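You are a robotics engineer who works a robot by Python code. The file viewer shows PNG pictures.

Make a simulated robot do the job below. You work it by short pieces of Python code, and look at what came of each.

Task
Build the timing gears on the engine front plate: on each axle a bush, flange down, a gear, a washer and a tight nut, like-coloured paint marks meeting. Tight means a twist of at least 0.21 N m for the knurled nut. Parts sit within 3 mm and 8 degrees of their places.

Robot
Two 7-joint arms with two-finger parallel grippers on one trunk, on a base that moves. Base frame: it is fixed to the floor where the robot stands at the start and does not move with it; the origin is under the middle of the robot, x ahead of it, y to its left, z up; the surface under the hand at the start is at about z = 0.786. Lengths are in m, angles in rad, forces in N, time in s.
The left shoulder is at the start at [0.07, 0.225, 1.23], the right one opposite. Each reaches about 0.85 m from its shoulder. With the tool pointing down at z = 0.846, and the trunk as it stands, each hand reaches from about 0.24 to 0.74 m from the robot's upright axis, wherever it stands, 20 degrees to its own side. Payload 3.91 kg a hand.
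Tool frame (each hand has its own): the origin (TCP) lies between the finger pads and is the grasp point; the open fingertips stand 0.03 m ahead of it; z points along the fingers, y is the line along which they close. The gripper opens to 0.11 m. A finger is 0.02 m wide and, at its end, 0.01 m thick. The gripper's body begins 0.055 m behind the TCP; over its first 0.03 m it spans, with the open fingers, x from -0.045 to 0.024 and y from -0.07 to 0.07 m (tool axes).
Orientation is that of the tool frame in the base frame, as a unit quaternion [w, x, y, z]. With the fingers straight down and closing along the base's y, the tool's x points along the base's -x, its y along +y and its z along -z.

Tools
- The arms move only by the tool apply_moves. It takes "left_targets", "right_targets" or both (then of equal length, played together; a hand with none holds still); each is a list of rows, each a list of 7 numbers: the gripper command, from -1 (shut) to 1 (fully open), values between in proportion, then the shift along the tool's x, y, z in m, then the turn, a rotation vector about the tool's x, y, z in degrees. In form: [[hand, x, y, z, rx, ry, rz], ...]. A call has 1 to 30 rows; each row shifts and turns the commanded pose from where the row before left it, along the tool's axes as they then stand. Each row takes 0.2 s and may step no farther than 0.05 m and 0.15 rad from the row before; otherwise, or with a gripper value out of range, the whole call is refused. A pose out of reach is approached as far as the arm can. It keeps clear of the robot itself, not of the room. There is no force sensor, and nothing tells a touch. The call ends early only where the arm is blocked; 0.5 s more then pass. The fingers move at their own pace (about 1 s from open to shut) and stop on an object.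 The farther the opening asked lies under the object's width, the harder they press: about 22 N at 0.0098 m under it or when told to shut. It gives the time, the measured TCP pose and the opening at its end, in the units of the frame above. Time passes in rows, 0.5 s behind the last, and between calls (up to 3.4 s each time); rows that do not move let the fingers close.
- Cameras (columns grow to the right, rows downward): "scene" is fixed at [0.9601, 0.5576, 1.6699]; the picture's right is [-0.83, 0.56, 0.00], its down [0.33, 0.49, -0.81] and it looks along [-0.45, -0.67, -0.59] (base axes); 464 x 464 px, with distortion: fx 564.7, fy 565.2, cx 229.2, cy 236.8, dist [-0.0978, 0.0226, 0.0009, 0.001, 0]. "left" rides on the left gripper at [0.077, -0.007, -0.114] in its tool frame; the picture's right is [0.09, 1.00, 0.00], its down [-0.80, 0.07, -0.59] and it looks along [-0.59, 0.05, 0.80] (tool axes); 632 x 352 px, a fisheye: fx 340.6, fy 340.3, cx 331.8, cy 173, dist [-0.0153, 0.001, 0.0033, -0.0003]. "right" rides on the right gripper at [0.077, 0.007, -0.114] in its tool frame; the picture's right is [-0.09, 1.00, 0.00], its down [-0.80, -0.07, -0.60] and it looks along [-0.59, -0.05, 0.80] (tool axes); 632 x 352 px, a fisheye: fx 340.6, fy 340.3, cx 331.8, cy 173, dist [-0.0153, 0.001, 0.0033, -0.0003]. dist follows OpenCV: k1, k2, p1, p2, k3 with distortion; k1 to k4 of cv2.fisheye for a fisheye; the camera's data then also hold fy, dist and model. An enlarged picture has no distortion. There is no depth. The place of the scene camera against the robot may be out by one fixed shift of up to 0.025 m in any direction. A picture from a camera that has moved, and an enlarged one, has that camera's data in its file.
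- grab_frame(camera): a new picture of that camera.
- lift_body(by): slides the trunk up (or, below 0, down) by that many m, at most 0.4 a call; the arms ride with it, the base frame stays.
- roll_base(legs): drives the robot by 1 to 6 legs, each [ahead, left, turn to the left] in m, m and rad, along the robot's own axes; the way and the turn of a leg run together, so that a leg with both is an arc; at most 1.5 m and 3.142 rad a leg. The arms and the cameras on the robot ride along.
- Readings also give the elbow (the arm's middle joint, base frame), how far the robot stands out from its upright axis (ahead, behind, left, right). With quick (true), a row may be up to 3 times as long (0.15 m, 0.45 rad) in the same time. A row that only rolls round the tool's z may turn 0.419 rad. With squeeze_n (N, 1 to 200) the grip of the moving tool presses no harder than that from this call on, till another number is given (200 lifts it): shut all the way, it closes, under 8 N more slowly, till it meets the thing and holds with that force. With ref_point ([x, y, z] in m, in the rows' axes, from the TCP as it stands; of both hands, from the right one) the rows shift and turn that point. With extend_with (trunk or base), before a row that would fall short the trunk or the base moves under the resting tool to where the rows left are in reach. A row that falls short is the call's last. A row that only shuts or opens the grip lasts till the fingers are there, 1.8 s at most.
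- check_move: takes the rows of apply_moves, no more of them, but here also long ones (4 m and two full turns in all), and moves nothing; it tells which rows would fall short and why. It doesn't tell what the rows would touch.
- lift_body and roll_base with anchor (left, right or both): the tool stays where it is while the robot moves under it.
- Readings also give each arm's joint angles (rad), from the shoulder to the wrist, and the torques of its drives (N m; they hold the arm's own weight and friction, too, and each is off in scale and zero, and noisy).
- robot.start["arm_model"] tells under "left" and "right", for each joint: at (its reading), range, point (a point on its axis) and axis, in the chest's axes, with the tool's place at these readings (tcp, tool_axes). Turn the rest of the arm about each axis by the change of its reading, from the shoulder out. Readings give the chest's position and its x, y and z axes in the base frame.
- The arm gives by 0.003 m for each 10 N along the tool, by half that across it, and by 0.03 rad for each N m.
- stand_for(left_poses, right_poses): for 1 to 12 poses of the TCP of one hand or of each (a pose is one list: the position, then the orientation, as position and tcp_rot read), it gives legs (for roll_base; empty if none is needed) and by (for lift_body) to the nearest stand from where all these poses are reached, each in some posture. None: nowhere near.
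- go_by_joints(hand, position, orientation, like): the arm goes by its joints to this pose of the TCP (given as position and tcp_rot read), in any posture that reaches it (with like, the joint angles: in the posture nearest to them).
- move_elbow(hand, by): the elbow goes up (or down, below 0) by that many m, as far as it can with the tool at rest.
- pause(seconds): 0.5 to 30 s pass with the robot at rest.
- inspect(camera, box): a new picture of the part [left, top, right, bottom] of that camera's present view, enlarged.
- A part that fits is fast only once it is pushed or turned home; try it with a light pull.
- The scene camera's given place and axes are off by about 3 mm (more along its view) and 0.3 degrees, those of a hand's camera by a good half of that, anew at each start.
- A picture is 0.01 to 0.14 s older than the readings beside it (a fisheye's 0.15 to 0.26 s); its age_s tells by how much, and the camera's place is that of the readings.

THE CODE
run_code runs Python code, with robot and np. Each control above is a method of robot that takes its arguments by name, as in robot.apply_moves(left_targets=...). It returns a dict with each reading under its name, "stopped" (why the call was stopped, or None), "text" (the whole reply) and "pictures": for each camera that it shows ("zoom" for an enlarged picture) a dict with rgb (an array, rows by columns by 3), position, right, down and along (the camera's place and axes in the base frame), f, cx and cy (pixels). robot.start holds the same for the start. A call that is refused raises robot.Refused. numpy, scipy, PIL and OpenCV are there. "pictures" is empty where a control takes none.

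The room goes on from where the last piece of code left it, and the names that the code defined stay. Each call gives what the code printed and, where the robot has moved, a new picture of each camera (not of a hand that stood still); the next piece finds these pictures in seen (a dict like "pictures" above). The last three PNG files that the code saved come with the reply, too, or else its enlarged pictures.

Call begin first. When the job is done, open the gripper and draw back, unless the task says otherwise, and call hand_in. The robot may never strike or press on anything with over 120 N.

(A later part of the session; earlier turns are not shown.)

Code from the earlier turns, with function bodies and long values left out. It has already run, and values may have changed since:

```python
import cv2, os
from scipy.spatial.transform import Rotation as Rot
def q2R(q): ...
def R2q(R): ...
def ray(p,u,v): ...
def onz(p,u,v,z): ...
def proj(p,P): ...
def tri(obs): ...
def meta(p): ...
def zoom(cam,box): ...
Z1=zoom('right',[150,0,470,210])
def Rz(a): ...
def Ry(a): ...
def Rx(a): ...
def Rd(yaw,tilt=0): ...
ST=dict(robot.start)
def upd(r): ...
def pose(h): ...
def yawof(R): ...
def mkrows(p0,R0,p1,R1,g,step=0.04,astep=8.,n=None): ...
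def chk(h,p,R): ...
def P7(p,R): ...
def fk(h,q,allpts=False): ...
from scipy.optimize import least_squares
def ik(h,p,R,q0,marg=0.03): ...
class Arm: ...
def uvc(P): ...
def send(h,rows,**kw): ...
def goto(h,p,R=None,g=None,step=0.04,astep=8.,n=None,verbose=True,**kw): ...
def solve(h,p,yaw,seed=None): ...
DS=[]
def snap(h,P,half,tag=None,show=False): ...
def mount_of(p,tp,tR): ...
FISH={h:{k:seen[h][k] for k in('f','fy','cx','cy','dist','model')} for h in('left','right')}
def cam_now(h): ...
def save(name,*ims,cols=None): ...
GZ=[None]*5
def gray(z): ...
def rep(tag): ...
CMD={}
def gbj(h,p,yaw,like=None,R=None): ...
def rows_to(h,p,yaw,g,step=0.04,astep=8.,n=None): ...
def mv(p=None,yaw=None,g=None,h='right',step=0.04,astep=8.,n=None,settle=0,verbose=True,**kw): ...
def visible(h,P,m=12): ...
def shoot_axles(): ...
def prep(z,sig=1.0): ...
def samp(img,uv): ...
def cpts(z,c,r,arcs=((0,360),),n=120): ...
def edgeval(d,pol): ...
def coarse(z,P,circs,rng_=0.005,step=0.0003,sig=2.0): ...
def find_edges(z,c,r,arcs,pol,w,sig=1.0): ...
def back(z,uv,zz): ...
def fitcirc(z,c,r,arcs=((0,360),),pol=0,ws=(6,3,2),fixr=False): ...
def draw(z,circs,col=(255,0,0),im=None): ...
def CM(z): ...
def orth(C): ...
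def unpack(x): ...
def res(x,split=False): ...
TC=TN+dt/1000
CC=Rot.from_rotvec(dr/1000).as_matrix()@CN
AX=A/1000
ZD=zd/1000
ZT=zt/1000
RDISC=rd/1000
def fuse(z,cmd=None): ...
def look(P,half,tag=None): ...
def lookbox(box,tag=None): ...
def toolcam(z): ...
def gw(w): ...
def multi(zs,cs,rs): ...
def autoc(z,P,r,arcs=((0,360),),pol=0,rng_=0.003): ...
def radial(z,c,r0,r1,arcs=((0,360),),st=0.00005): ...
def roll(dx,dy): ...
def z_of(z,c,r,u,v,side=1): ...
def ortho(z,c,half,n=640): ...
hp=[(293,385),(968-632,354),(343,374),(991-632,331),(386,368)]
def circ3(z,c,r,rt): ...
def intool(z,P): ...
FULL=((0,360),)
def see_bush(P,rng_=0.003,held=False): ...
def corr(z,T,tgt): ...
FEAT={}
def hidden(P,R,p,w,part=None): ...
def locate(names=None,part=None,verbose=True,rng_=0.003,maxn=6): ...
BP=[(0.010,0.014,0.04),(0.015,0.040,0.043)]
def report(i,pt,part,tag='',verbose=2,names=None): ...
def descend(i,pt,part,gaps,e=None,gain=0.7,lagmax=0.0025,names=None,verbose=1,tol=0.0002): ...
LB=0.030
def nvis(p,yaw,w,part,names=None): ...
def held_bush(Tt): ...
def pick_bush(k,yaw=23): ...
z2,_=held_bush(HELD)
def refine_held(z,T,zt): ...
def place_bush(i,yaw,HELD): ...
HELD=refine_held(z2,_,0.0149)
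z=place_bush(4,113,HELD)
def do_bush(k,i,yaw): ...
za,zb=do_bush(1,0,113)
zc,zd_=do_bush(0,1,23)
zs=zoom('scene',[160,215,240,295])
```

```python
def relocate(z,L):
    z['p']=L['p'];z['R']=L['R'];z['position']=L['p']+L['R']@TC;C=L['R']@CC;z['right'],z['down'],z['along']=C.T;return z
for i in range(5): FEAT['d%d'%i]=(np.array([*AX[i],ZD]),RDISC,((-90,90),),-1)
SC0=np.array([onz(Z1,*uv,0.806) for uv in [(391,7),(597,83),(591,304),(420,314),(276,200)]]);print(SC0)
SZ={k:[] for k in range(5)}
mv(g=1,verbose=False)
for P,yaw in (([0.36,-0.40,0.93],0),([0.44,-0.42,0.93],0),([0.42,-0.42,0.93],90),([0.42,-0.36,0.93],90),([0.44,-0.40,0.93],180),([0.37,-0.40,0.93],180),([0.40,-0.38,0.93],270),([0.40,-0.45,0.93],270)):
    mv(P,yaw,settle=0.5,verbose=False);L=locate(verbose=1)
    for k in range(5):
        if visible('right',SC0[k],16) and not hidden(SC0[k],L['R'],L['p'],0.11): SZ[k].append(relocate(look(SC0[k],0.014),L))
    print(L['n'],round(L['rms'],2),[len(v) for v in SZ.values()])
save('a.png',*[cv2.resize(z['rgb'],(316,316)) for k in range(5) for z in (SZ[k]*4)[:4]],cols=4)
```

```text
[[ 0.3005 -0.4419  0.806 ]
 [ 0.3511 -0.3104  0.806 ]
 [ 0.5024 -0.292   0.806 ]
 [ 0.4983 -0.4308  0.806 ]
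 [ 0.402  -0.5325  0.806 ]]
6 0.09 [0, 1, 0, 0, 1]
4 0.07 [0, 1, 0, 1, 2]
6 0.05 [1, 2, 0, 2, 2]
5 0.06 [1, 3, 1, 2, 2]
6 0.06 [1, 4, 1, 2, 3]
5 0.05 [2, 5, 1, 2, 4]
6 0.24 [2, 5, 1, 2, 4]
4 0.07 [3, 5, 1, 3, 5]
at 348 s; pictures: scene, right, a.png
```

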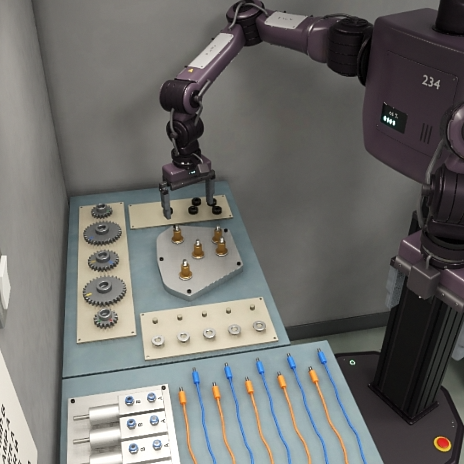

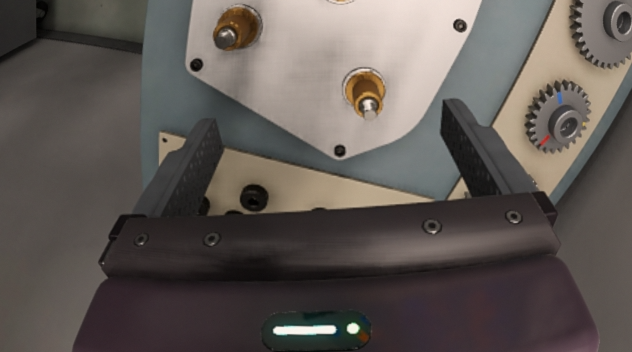

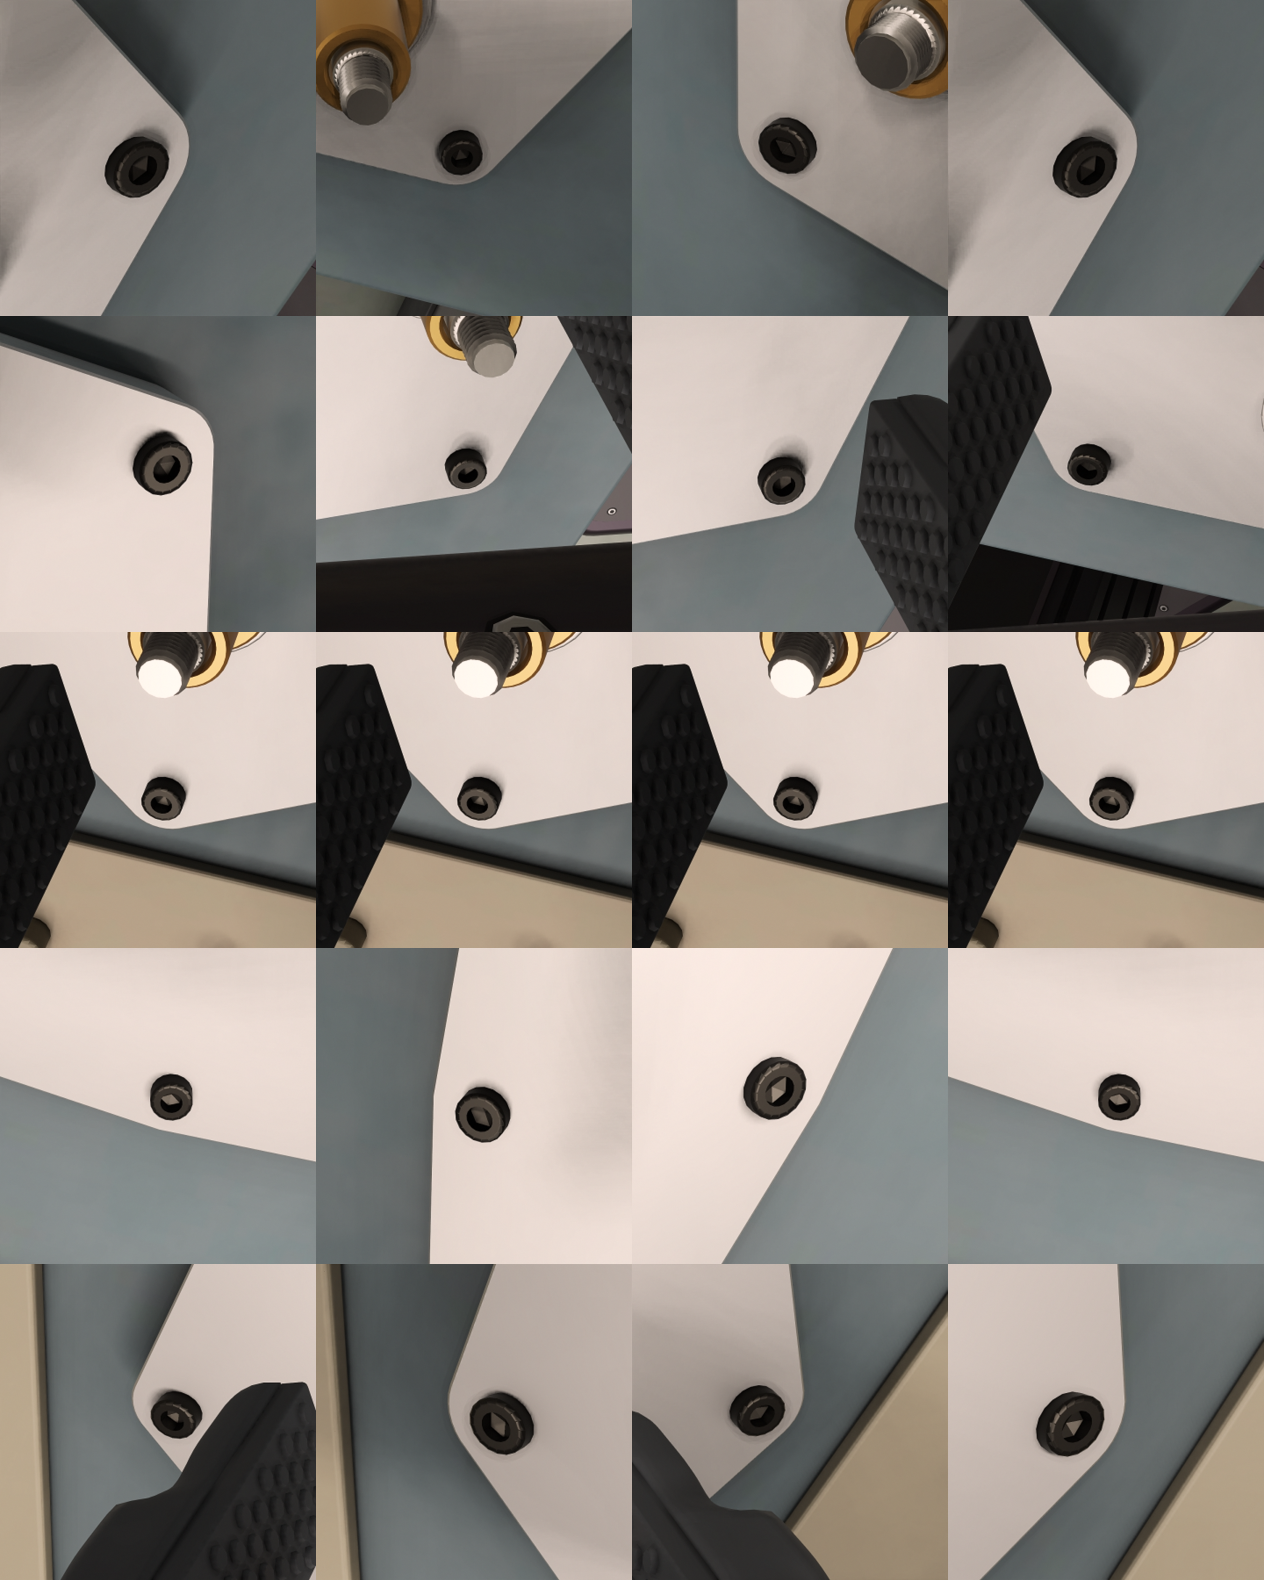

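```python
SA=((85,275),)
res_={}
for k in range(5):
    o=[]
    for z in SZ[k]:
        c,_=coarse(z,SC0[k],[(0,0.0045,SA,1)],0.007,0.0003,2.0)
        c,_=coarse(z,c,[(0,0.0045,SA,1)],0.0005,0.00006,1.0)
        o.append(fitcirc(z,c,0.0045,SA,1,ws=(4,3,2)))
    res_[k]=o
    print(k,[(a[0][:2],round(a[1]*1000,2),round(a[3],2)) for a in o])
    if len(o)>2: print('   ',multi(SZ[k],[a[0] for a in o],[a[1] for a in o]))
for a,b in((2,3),(2,4),(2,1),(1,0),(2,0)):
    d=AX[b]-AX[a];print(a,b,np.linalg.norm(d)*1000,np.degrees(np.arctan2(d[1],d[0])))
GC=[]
for i,z in enumerate(GZ):
    c=onz(z,*hp[i],0.811);c,r,m,f=autoc(z,c,0.01105,rng_=0.001);GC.append(c)
ims=[]
for i,z in enumerate(GZ): 
    im=ortho(z,GC[i]-[0,0,0.0125],[0.032,0.055,0.04,0.055,0.03][i],630)
    cv2.drawMarker(im,(315,315),(255,0,0),cv2.MARKER_CROSS,20,1)
    for r in ([0.021,0.0275],[0.044,0.051],[0.029,0.036],[0.044,0.051],[0.018,0.025])[i]:
        cv2.circle(im,(315,315),int(r/[0.032,0.055,0.04,0.055,0.03][i]*315),(0,255,0),1)
    ims.append(im)
save('a.png',*ims)
```

```text
0 [(array([ 0.3006, -0.4407]), np.float64(4.86), 1.0), (array([ 0.3009, -0.4399]), np.float64(4.87), 1.0), (array([ 0.3007, -0.4397]), np.float64(4.86), 1.0)]
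    (array([ 0.2997, -0.4402,  0.804 ]), array([0.05, 0.06, 0.1 ]), array([4.9 , 4.91, 4.91]))
1 [(array([ 0.3499, -0.3082]), np.float64(4.86), 1.0), (array([ 0.3511, -0.3091]), np.float64(4.84), 1.0), (array([ 0.3511, -0.3086]), np.float64(4.85), 1.0), (array([ 0.3521, -0.3084]), np.float64(4.86), 1.0), (array([ 0.3514, -0.3084]), np.float64(4.85), 1.0)]
    (array([ 0.3505, -0.3074,  0.8038]), array([0.05, 0.07, 0.04, 0.06, 0.04]), array([4.9 , 4.89, 4.89, 4.9 , 4.89]))
2 [(array([ 0.5022, -0.2893]), np.float64(4.85), 1.0)]
3 [(array([ 0.4973, -0.4282]), np.float64(4.85), 1.0), (array([ 0.4977, -0.4288]), np.float64(4.86), 1.0), (array([ 0.4978, -0.4277]), np.float64(4.86), 1.0)]
    (array([ 0.4985, -0.4282,  0.8039]), array([0.09, 0.05, 0.09]), array([4.9 , 4.9 , 4.91]))
4 [(array([ 0.4011, -0.5291]), np.float64(4.85), 1.0), (array([ 0.4016, -0.5293]), np.float64(4.87), 1.0), (array([ 0.4031, -0.5295]), np.float64(4.87), 1.0), (array([ 0.4025, -0.5292]), np.float64(4.87), 1.0), (array([ 0.4023, -0.5291]), np.float64(4.86), 1.0)]
    (array([ 0.4021, -0.5304,  0.8039]), array([0.09, 0.17, 0.2 , 0.13, 0.13]), array([4.89, 4.92, 4.91, 4.92, 4.9 ]))
2 3 83.6080296625057 -82.58040028637369
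2 4 83.52842865993883 37.40822876116515
2 1 59.66363651395138 157.42212273051462
1 0 50.71568747743084 -112.60176457316727
2 0 78.32211394121292 -162.22247092948876
at 348 s; pictures: a.png
```

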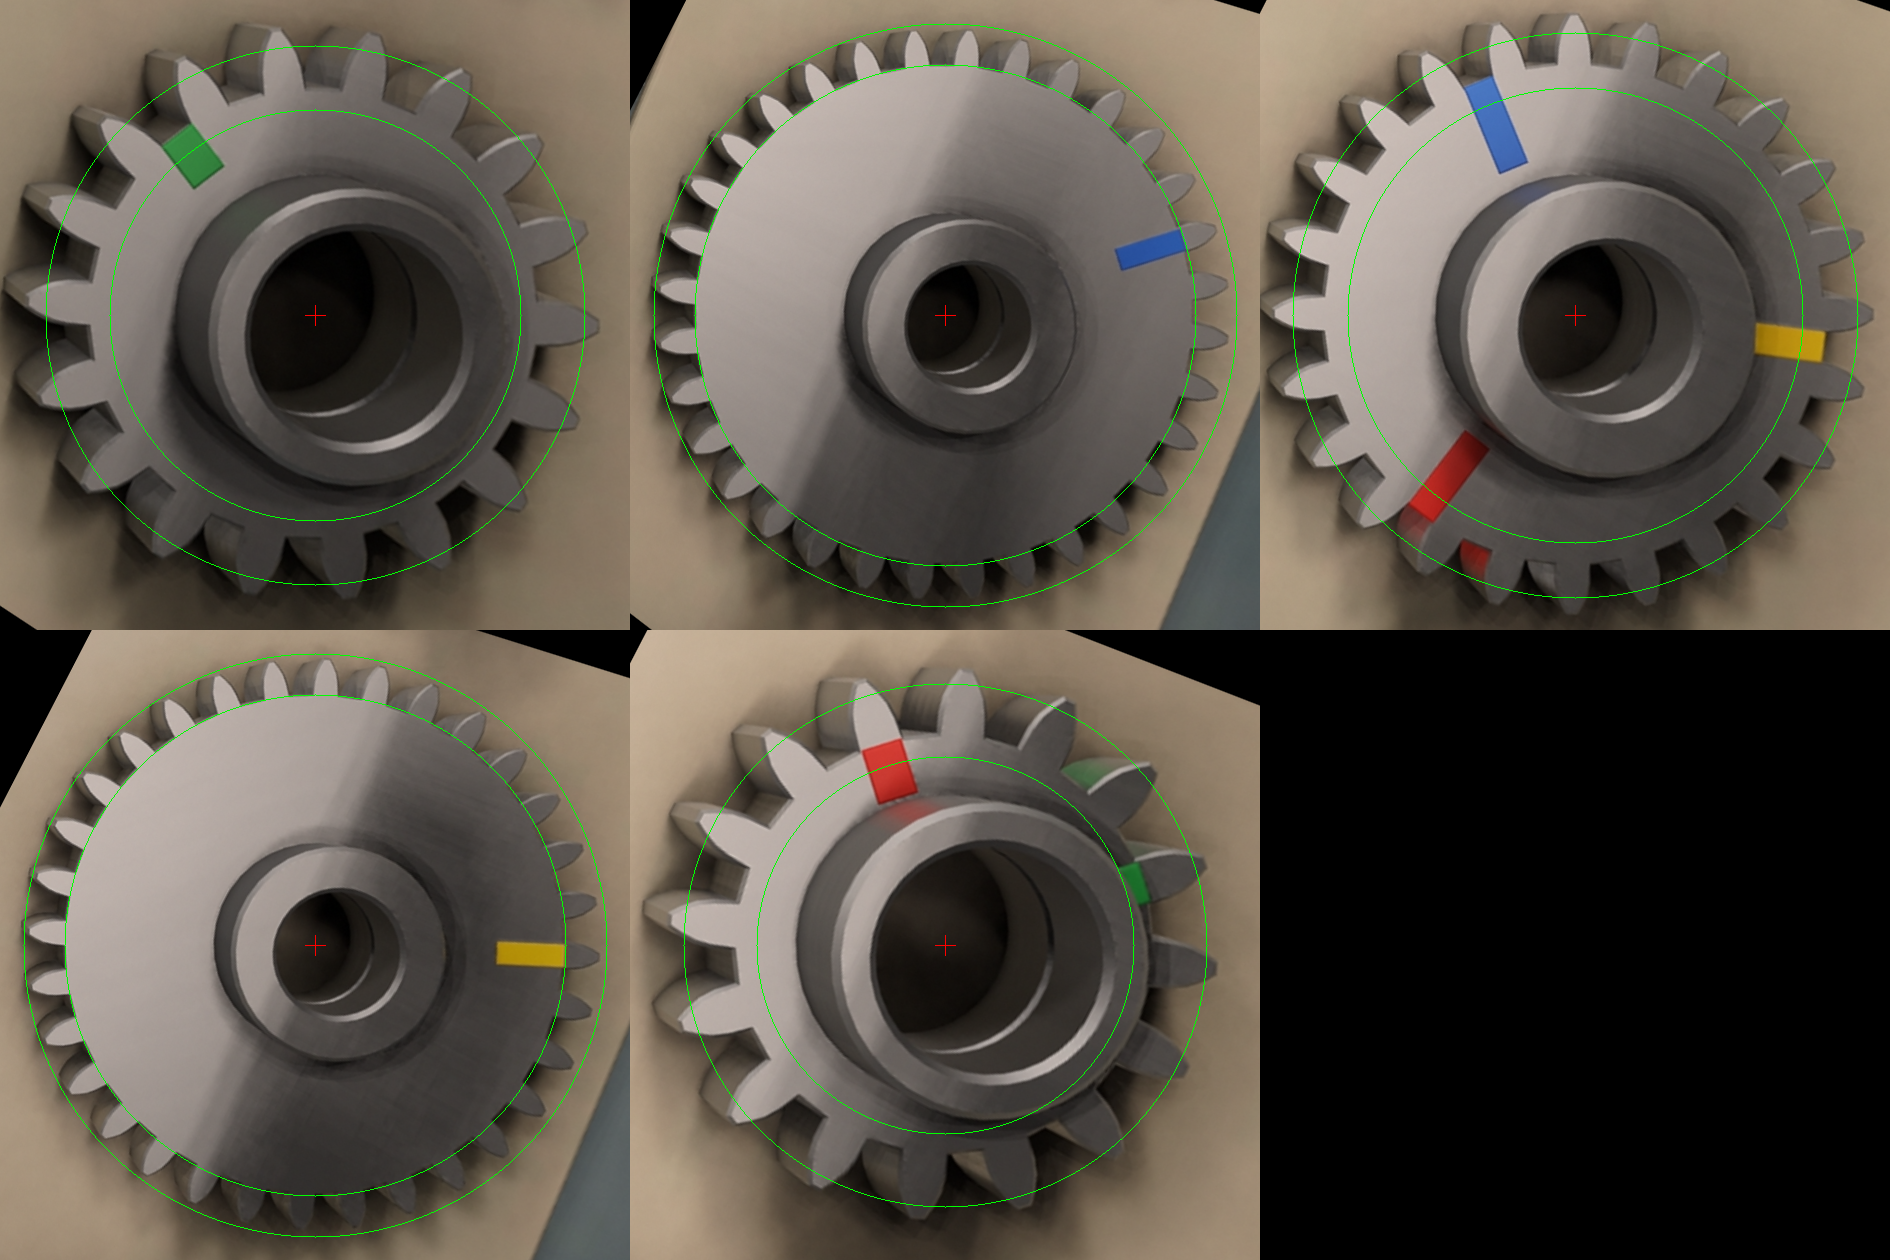

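```python
SC=np.array([[0.2997,-0.4402],[0.3505,-0.3074],[0,0],[0.4985,-0.4282],[0.4021,-0.5304]])
z=SZ[2][0];SC[2]=onz(z,*proj(z,res_[2][0][0])[0],0.8039)[:2];print(SC[2])
for k in range(5): FEAT['s%d'%k]=(np.array([*SC[k],0.8039]),0.0049,SA,1)
OCC=[(AX[i],0.010,0.807,0.833) for i in range(5)]+[(AX[i],0.005,0.833,0.8445) for i in range(5)]
def occluded(X,o):
    d=o-X
    for c,r,z0,z1 in OCC:
        if z1<=X[2]+0.0005: continue
        for zz in np.linspace(max(z0,X[2]),z1,4):
            q=X+d*(zz-X[2])/d[2]
            if np.hypot(*(q[:2]-c))<r+0.0007: return True
    return False
def candidates(p,R,w,part,names=None,extra=0):
    C=R@CC;cn=dict(FISH['right'],position=p+R@TC,right=C[:,0],down=C[:,1],along=C[:,2]);cand=[]
    for nm in (names or FEAT):
        P,r,arcs,pol=FEAT[nm];uv=proj(cn,P)[0];m=r/np.linalg.norm(P-cn['position'])*340+extra
        if not(m+8<uv[0]<624-m and m+4<uv[1]<215): continue
        a0=np.arctan2(cn['position'][1]-P[1],cn['position'][0]-P[0])
        aa=[a for lo,hi in arcs for a in np.arange(lo,hi,10)];ok=[]
        for a in aa:
            X=P+r*np.array([np.cos(a0+np.radians(a+5)),np.sin(a0+np.radians(a+5)),0])
            if not hidden(X,R,p,w,part) and not occluded(X,cn['position']): ok.append(a)
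        if len(ok)<(13 if r>0.008 else 0.83*len(aa)): continue
        cand.append((np.linalg.norm(P-p)+(0.05 if nm[0]=='d' else 0),nm,tuple((a,a+10) for a in ok)))
    return sorted(cand)
def locate(names=None,part=None,verbose=True,rng_=0.003,maxn=6):
    p,R=pose('right');w=ST['right_gripper_width'];obs=[];ims=[];z=None
    for _,nm,arcs in candidates(p,R,w,part,names)[:maxn]:
        P,r,_,pol=FEAT[nm]
        z=look(P,r+0.010);DS.pop()
        c,_=coarse(z,P,[(0,r,arcs,pol)],rng_,0.0002,2.0)
        c,_=coarse(z,c,[(0,r,arcs,pol)],0.0004,0.00005,1.0)
        c,rr,m,q=fitcirc(z,c,r,arcs,pol,ws=(4,3),fixr=True)
        ims.append(cv2.resize(draw(z,[(c,r)]),(316,316)))
        if q>0.6: obs.append((nm,P,c,z['position']))
    if not obs: print('no features');return None
    def f(x):
        out=[]
        for nm,P,c,o in obs:
            d=Rot.from_rotvec(x[3:]/1000).apply(c-o);o2=o+x[:3]/1000
            out+=list(((o2+d*(P[2]-o2[2])/d[2]-P)[:2])*1000/0.1)
        return np.array(out)
    pri=lambda x:np.r_[x[:3]/[1.5,1.5,0.6],x[3:]/[1.2,1.2,1.5]]
    while True:
        s=least_squares(lambda x:np.r_[f(x),pri(x)],np.zeros(6),loss='soft_l1',f_scale=2)
        e=np.linalg.norm(f(s.x).reshape(-1,2),axis=1)*0.1
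        if e.max()>0.35 and len(obs)>2: obs.pop(int(e.argmax()))
        else: break
    Rc=Rot.from_rotvec(s.x[3:]/1000).as_matrix();Rt=Rc@z['R'];pt=z['position']+s.x[:3]/1000-Rt@TC
    if verbose>1: print('  feats',[o[0] for o in obs],'of',len(ims),'res',(f(s.x)*0.1).round(2),'x',s.x.round(2))
    return dict(p=pt,R=Rt,ims=ims,n=len(obs),rms=float(np.sqrt((f(s.x)**2).mean())*0.1))
upd(robot.pause(seconds=0.5));L=locate(verbose=2)
def stand(x,y):
    b=np.array(ST['robot x, y, heading']);r=upd(robot.roll_base(legs=[[x-b[0],y-b[1],0.0]]));b2=np.array(ST['robot x, y, heading'])
    CMD['right'][0]=CMD['right'][0]+np.r_[b2[:2]-b[:2],0];print('base',b2,'err',((pose('right')[0]-CMD['right'][0])*1000).round(1))
    if r.get('stopped'): raise RuntimeError('base stopped')
def lift(by):
    r=upd(robot.lift_body(by=by));CMD['right'][0]=CMD['right'][0]+[0,0,by];print('chest',ST['chest position'],'err',((pose('right')[0]-CMD['right'][0])*1000).round(1))
mv([0.48,-0.40,0.93],-22,verbose=False)
mv([0.52,-0.40,0.97],g=gw(0.06),verbose=False)
stand(0.061,-0.10);lift(-0.07)
gbj('right',[GC[2][0]-0.01,GC[2][1],0.89],-22)
mv([GC[2][0],GC[2][1],0.865],settle=0.5)
z=look(GC[2]-[0,0,0.01],0.046);save('a.png',z)
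```

```text
[ 0.503 -0.288]
  feats ['t3', 't0', 's4', 's3', 's0', 'd3'] of 6 res [ 0.   -0.07 -0.   -0.02  0.08  0.01  0.04 -0.03  0.02  0.01 -0.17  0.12] x [-0.16  0.31  0.19 -0.85  0.4   0.06]
base [ 0.0594 -0.0981  0.003 ] err [ 5.  -3.4 -3.1]
chest [0.0632, -0.0986, 1.2283] err [ 3.5 -2.8 -1.1]
right cmd [ 0.6183 -0.5149  0.865 ] yaw -22.0 err mm [-0.5  0.2  0.4] rot [ 0.11 -0.02 -0.01] w 0.0597 t 364.8
at 365 s; pictures: scene, right, left, a.png
```

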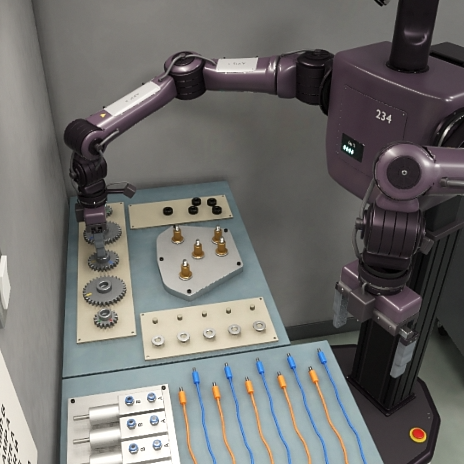

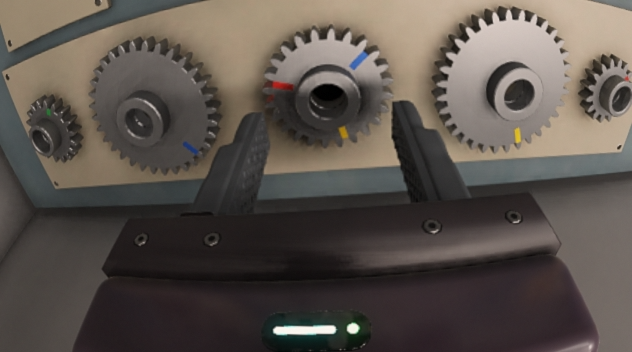

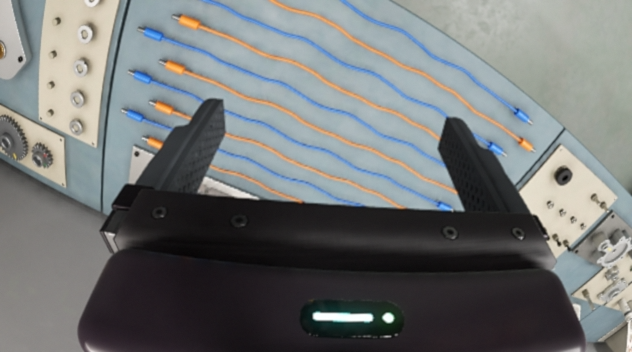

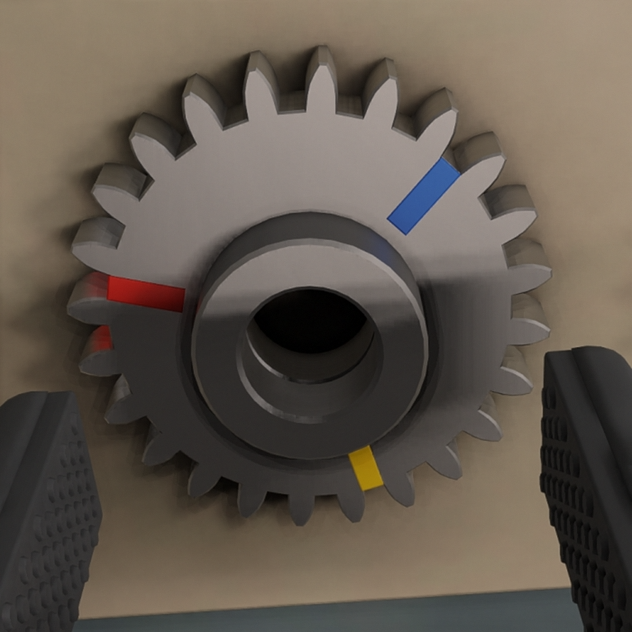

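```python
GN=[18,32,24,32,16];RG=0.01113;ZH=0.8095;HH=0.0125
GROOT=[(n*1.5-3.75)*0.995/1000 for n in GN];GHUB=[0.0137,0.0172,0.0172,0.0172,0.0137]
TH0=[127.6,17.3,232.5,-2.2,107.6]      # angle of the reference mark: green, blue, red, yellow, red
GAP=[True,False,True,False,False]       # mark lies in a gap?
GH={g:np.array([0.0021,0.00205,0.00185]) for g in range(5)}
def gear_model(g,hw,rr,hh):
    N=GN[g];P=[];Nn=[];kind=[]
    for a in np.arange(0,360,6.):
        e=np.array([np.cos(np.radians(a)),np.sin(np.radians(a)),0])
        P.append(RG*e);Nn.append(e);kind.append(0)
    for k in range(N):
        a=np.radians((k+0.5*GAP[g])*360/N);e=np.array([np.cos(a),np.sin(a),0]);t=np.array([-e[1],e[0],0])
        for j,dr in enumerate((0.0008,0.0018,0.0028)):
            for s in(-1,1): P.append((GROOT[g]+dr)*e+s*hw[j]*t-[0,0,hh]);Nn.append(s*t);kind.append(1)
        for da in(-0.1,0,0.1):
            b=a+np.radians((0.5+da)*360/N);e=np.array([np.cos(b),np.sin(b),0]);P.append(rr*e-[0,0,hh]);Nn.append(e);kind.append(2)
    return np.array(P),np.array(Nn),np.array(kind)
def fit_gear(z,g,c,th,geo=False,held=False,zs=0.002,ws=(5,3,2),tilt=False,hub=False):
    img=prep(z);x=np.r_[np.array(c)*1000,th,0,0,GH[g]*1000,GROOT[g]*1000,HH*1000];x0=x.copy()
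    def W(x):
        P,Nn,kind=gear_model(g,x[6:9]/1000,x[9]/1000,x[10]/1000);R=Rot.from_rotvec([np.radians(x[4]),np.radians(x[5]),0]).as_matrix()@Rz(x[3])
        return P@R.T+x[:3]/1000,Nn@R.T,kind
    free=[0,1,2,3]+([4,5] if tilt else [])+([6,7,8,9,10] if geo else [])
    X,Nn,kind=W(x)
    vis=np.array([not hidden(p,z['R'],z['p'],z.get('w',0.11)) for p in X])
    o=z['position'];s=(c[2]-X[:,2])/(o[2]-X[:,2]);Q=X+(o-X)*s[:,None]
    vis&=(kind==0)|(np.linalg.norm(Q[:,:2]-c[:2],axis=1)>GHUB[g]+0.0015)
    if hub: vis&=np.array([not occluded(p,o) for p in X])
    for w in ws:
        X,Nn,kind=W(x);uv=proj(z,X);tt=proj(z,X+1e-4*np.c_[-Nn[:,1],Nn[:,0],Nn[:,2]])-uv
        nn=np.c_[tt[:,1],-tt[:,0]];nn/=np.linalg.norm(nn,axis=1)[:,None]
        s=np.arange(-w,w+.01,0.25);U=uv[:,None]+nn[:,None]*s[None,:,None]
        e=edgeval(samp(img,U+nn[:,None]*.75)-samp(img,U-nn[:,None]*.75),0)
        k=(e*np.exp(-0.5*(s/(w*.9))**2)).argmax(1);m=e[np.arange(len(k)),k]
        ok=vis&(k>0)&(k<len(s)-1)&(m>1.5)&(uv.min(1)>3)&(uv.max(1)<628)
        E=U[np.arange(len(k)),k]
        def f(y):
            xx=x.copy();xx[free]=y
            return np.r_[(((proj(z,W(xx)[0])-E)*nn).sum(1))[ok]/0.5,(xx[2]-x0[2])/(zs*1000)]
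        so=least_squares(f,x[free],loss='cauchy',f_scale=1.0,diff_step=None,x_scale=1.0);x[free]=so.x
    r=so.fun[:-1];good=np.abs(r)<2
    q=[float((good&(kind[ok]==j)).sum()/max(1,(vis&(kind==j)).sum())) for j in range(3)]
    im=z['rgb'].copy()
    for (u,v) in proj(z,W(x)[0])[vis]: cv2.circle(im,(int(round(u*16)),int(round(v*16))),14,(255,0,255),-1,cv2.LINE_AA,4)
    z['ov']=im
    return x,q
def mark_angle(z,g,c,col):
    n=500;half=GROOT[g]+0.002;im=ortho(z,np.array(c)-[0,0,HH],half,n);h=cv2.cvtColor(im,cv2.COLOR_RGB2HSV).astype(int)
    H,S_,V=h[...,0]*2,h[...,1],h[...,2]
    m={'red':(H<14)|(H>345),'yellow':(H>35)&(H<60),'green':(H>100)&(H<160),'blue':(H>195)&(H<240)}[col]&(S_>(165 if col in('red','yellow') else 105))&(V>40)
    gx=np.linspace(-half,half,n);X,Y=np.meshgrid(gx,-gx);r=np.hypot(X,Y)
    m&=(r<GROOT[g]-0.0008)&(r>GROOT[g]-0.003)
    if m.sum()<20: return None
    return float(np.degrees(np.arctan2(Y[m].mean(),X[m].mean())))
GCOL=['green','blue','red','yellow','red']
def see_gear(g,P,th,z=None,held=False,rng_=0.004,hub=False,**kw):
    P=np.array(P,float)
    if z is None: z=look(P-[0,0,HH],GROOT[g]+0.012)
    arcs=((-70,70),(110,250)) if held else FULL
    c,_=coarse(z,P,[(0,RG,((-100,100),) if hub else FULL,0),(0,GHUB[g],arcs,0)],rng_,0.0002,1.5)
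    ma=mark_angle(z,g,c,GCOL[g])
    if ma is not None and not held and abs((ma-th+180)%360-180)<12: th=th+(ma-th+180)%360-180
    x,q=fit_gear(z,g,c,th,hub=hub,**kw)
    T=x[:3]/1000
    print(' gear',g,T,'tool mm',(intool(z,T)*1000).round(2),'angle %.2f'%x[3],'mark',None if ma is None else round(ma,2),'q',np.round(q,2),('geo',x[4:].round(2)) if kw.get('geo') or kw.get('tilt') else '')
    return z,T,x
GC=[np.array([*onz(GZ[i],*proj(GZ[i],GC[i])[0],ZH)[:2],ZH]) for i in range(5)]
ims=[]
for g in range(5):
    GZ[g]['w']=0.11
    _,T,x=see_gear(g,GC[g],TH0[g],z=GZ[g],geo=True,zs=0.0005);GH[g]=x[6:9]/1000;ims.append(GZ[g]['ov'])
z,T,x=see_gear(2,GC[2],TH0[2],z=z,geo=True);ims.append(z['ov'])
save('a.png',*ims)
```

```text
gear 0 [ 0.5312 -0.7226  0.8092] tool mm [-10.14  -0.88  99.08] angle 127.52 mark 127.59 q [0.95 0.82 0.89] ('geo', array([ 0.  ,  0.  ,  2.05,  1.99,  1.85, 22.93, 12.96]))
 gear 1 [ 0.5725 -0.626   0.8093] tool mm [-10.74   2.94 102.7 ] angle 17.48 mark 17.83 q [0.93 0.94 0.99] ('geo', array([ 0.  ,  0.  ,  2.14,  2.08,  1.95, 43.88, 13.26]))
 gear 2 [ 0.6186 -0.5151  0.8101] tool mm [-6.23  4.16 99.61] angle 232.39 mark -127.9 q [1.   0.82 0.88] ('geo', array([ 0.  ,  0.  ,  2.07,  2.02,  1.88, 31.92, 13.  ]))
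 gear 3 [ 0.6624 -0.4082  0.8095] tool mm [ -3.54   7.56 103.23] angle -2.61 mark -2.57 q [0.98 0.92 0.95] ('geo', array([ 0.  ,  0.  ,  2.11,  2.03,  1.89, 43.9 , 13.07]))
 gear 4 [ 0.6983 -0.3214  0.8096] tool mm [ -5.53  10.38 100.41] angle 107.35 mark 107.69 q [0.97 0.78 0.85] ('geo', array([ 0.  ,  0.  ,  2.06,  2.02,  1.87, 19.95, 12.88]))
 gear 2 [ 0.6176 -0.5149  0.8097] tool mm [ 0.14 -0.36 55.66] angle 232.36 mark -128.06 q [0.87 0.77 0.92] ('geo', array([ 0.  ,  0.  ,  2.07,  2.02,  1.89, 31.88, 12.92]))
at 365 s; pictures: a.png
```

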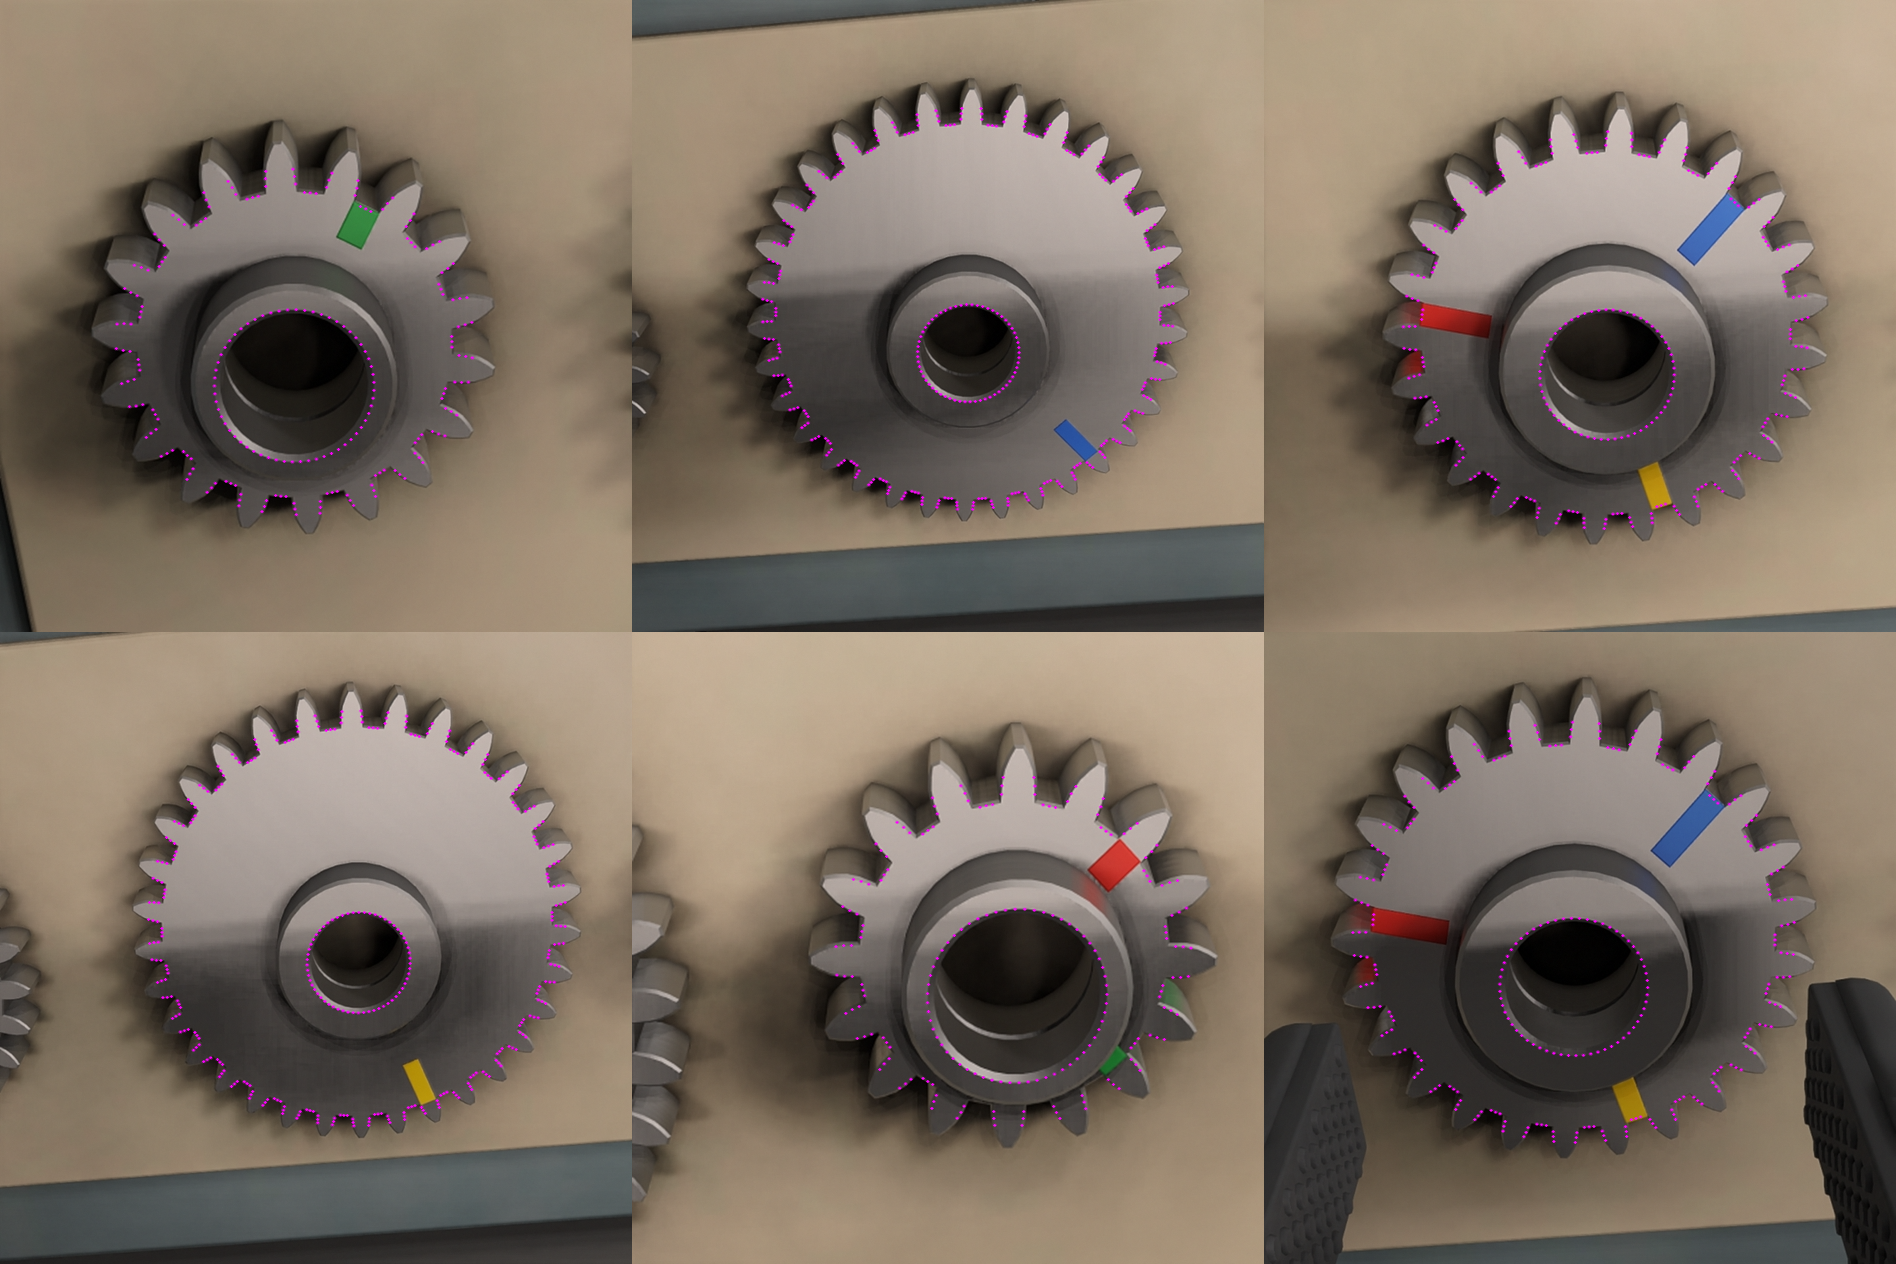

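```python
HH=0.013;GROOT=[0.02293,0.04389,0.0319,0.04389,0.01995];TH0=[127.52,17.48,232.38,-2.6,107.35];GL=0.025
GZT=0.0222
def pick_gear(g,z=None,T=None,yaw=-22):
    wo=2*GHUB[g]+0.020
    if z is None:
        mv([GC[g][0],GC[g][1],0.89],yaw,g=gw(wo),verbose=False)
        mv([GC[g][0],GC[g][1],0.86],step=0.015,settle=0.5,verbose=False)
        z,T,x=see_gear(g,GC[g],TH0[g])
    assert np.linalg.norm(T-GC[g])<0.005
    p=corr(z,T,[0,0,GZT+0.002]);mv([p[0],p[1],0.852],g=gw(wo),verbose=False);mv(p,step=0.01,settle=0.5,verbose=False)
    for it in range(4):
        z,T,x=see_gear(g,T,TH0[g]);t=intool(z,T)
        if abs(t[0])<0.001 and abs(t[1]-0.0003)<0.0005 and abs(t[2]-GZT)<0.0008: break
        p=corr(z,T,[0,0.0003,GZT]);mv(CMD['right'][0]+0.7*(p-CMD['right'][0]),settle=0.5,verbose=False)
    mv(g=gw(2*GHUB[g]+0.005),verbose=False);mv(g=-1,settle=0.5)
    assert 2*GHUB[g]-0.003<ST['right_gripper_width']<2*GHUB[g]+0.003
    z1,T1,x1=see_gear(g,T,x[3],held=True,rng_=0.002)
    tt=intool(z1,T1);rel=x1[3]-yawof(z1['R'])
    mv(CMD['right'][0]+[0,0,0.024],step=0.006,verbose=False);mv([*CMD['right'][0][:2],0.915],step=0.02,settle=0.5,verbose=False)
    z2,tt,rel=held_gear(g,tt,rel)
    return z1,z2,tt,rel
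def held_gear(g,tt,rel,**kw):
    p,R=pose('right');z2,T2,x2=see_gear(g,p+R@tt,rel+yawof(R),held=True,rng_=0.003,**kw)
    z2['x']=x2
    return z2,intool(z2,T2),(x2[3]-yawof(z2['R']))%360
z,T,x=see_gear(2,GC[2],TH0[2])
z1,z2,HG,REL=pick_gear(2,z,T);print(HG,REL)
held_gear(2,HG,REL,tilt=True)
save('a.png',z1['ov'],z2['ov'])
```

```text
gear 2 [ 0.6177 -0.515   0.8095] tool mm [ 0.06 -0.36 55.83] angle 232.41 mark -127.39 q [0.87 0.8  0.92] 
 gear 2 [ 0.6185 -0.5147  0.8097] tool mm [-0.5   0.49 24.18] angle 232.34 mark -127.87 q [0.77 0.84 0.93] 
 gear 2 [ 0.6179 -0.516   0.8093] tool mm [ 0.8 -0.2 22.9] angle 232.35 mark -128.13 q [0.82 0.8  0.89] 
 gear 2 [ 0.6172 -0.5148  0.8098] tool mm [ 0.17  1.16 21.87] angle 232.37 mark -127.93 q [0.68 0.84 0.9 ] 
 gear 2 [ 0.6184 -0.5152  0.8098] tool mm [ 0.7  -0.36 21.96] angle 232.34 mark -128.52 q [0.75 0.82 0.89] 
right cmd [ 0.6173 -0.515   0.8319] yaw -22.0 err mm [ 0.1 -0.5  0.3] rot [0.04 0.22 0.1 ] w 0.0345 t 373.4
 gear 2 [ 0.6183 -0.5151  0.8101] tool mm [-0.47  0.25 22.47] angle 232.58 mark -128.24 q [0.88 0.82 0.84] 
 gear 2 [ 0.6175 -0.5137  0.892 ] tool mm [-0.54  0.24 22.63] angle 232.51 mark -128.26 q [0.58 0.83 0.76] 
[-0.0005  0.0002  0.0226] 254.45679338686114
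 gear 2 [ 0.6175 -0.5137  0.8921] tool mm [-0.5   0.25 22.52] angle 232.55 mark -128.55 q [0.6  0.86 0.75] ('geo', array([ 0.12, -0.13,  2.07,  2.02,  1.88, 31.9 , 13.  ]))
at 376 s; pictures: scene, right, a.png
```

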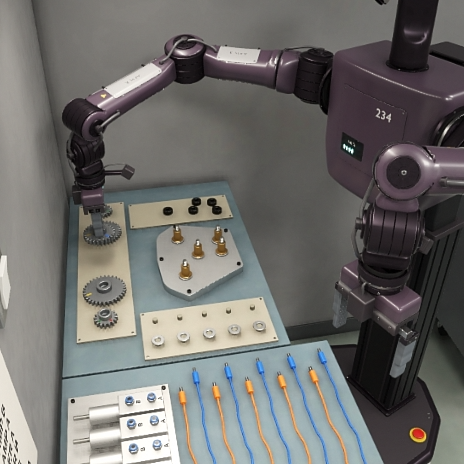

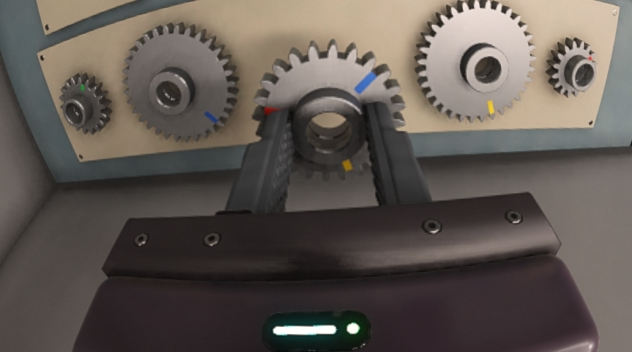

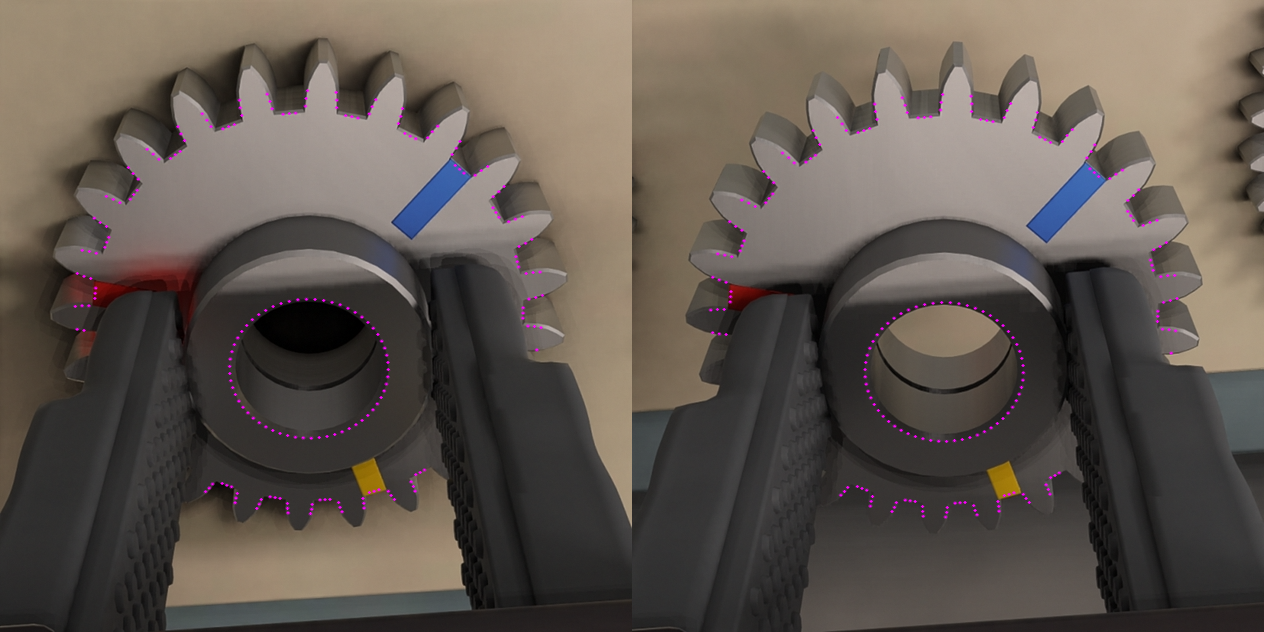

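```python
def gpart(g,HG): return [(GHUB[g]+0.0007,HG[2],HG[2]+HH),(GROOT[g]+0.0062,HG[2]+HH,HG[2]+GL)]
def over_axle(g,i,HG,REL,ang):
    yaw=(ang-REL+35)%360-35
    GB=HG+[0,0,GL]
    p=np.array([*AX[i],0.925])-(Rd(yaw)@GB)*[1,1,0]
    mv(p,yaw,step=0.03,verbose=False)
    p[2]=ZT+GB[2]+0.012;mv(p,step=0.01,settle=0.5,verbose=False)
    z,HG,REL=held_gear(g,HG,REL);GB=HG+[0,0,GL]
    L,e=report(i,GB,gpart(g,HG),'over',2)
    print('gear angle',(REL+yawof(L['R']))%360,'wanted',ang%360,'elbow v',uvc(ST['right_elbow'])[1],ST['right_joint angles'])
    return z,HG,REL,L,e
mv([0.50,-0.41,0.915],step=0.03,verbose=False)
lift(0.07)
mv([0.47,-0.40,0.93],verbose=False)
z,HG,REL,L,e=over_axle(2,2,HG,REL,157.42)
save('a.png',z['ov']);save('b.png',*L['ims'])
```

```text
chest [0.0651, -0.0977, 1.3021] err [ 0.1  1.  -1. ]
 gear 2 [ 0.4144 -0.3924  0.8847] tool mm [-0.5   0.23 22.42] angle 157.63 mark 156.92 q [0.72 0.79 0.75] 
  feats ['t1', 's3', 's0', 'd1'] of 4 res [-0.03 -0.09 -0.01  0.02 -0.    0.02  0.05  0.04] x [-0.39  0.4   0.44 -0.81  0.15 -0.21]
over part - axle tip mm [-0.15  0.88 13.18] | true-cmd [0.01 0.76 0.97] n 4 rms 0.04 tilt [1.6 3.1 2. ] 389.4
gear angle 157.62043965670188 wanted 157.42 elbow v -0.4531978508641288 [1.684, 1.196, -2.185, 2.093, -1.1, -0.208, -2.183]
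at 389 s; pictures: scene, right, left, a.png, b.png
```

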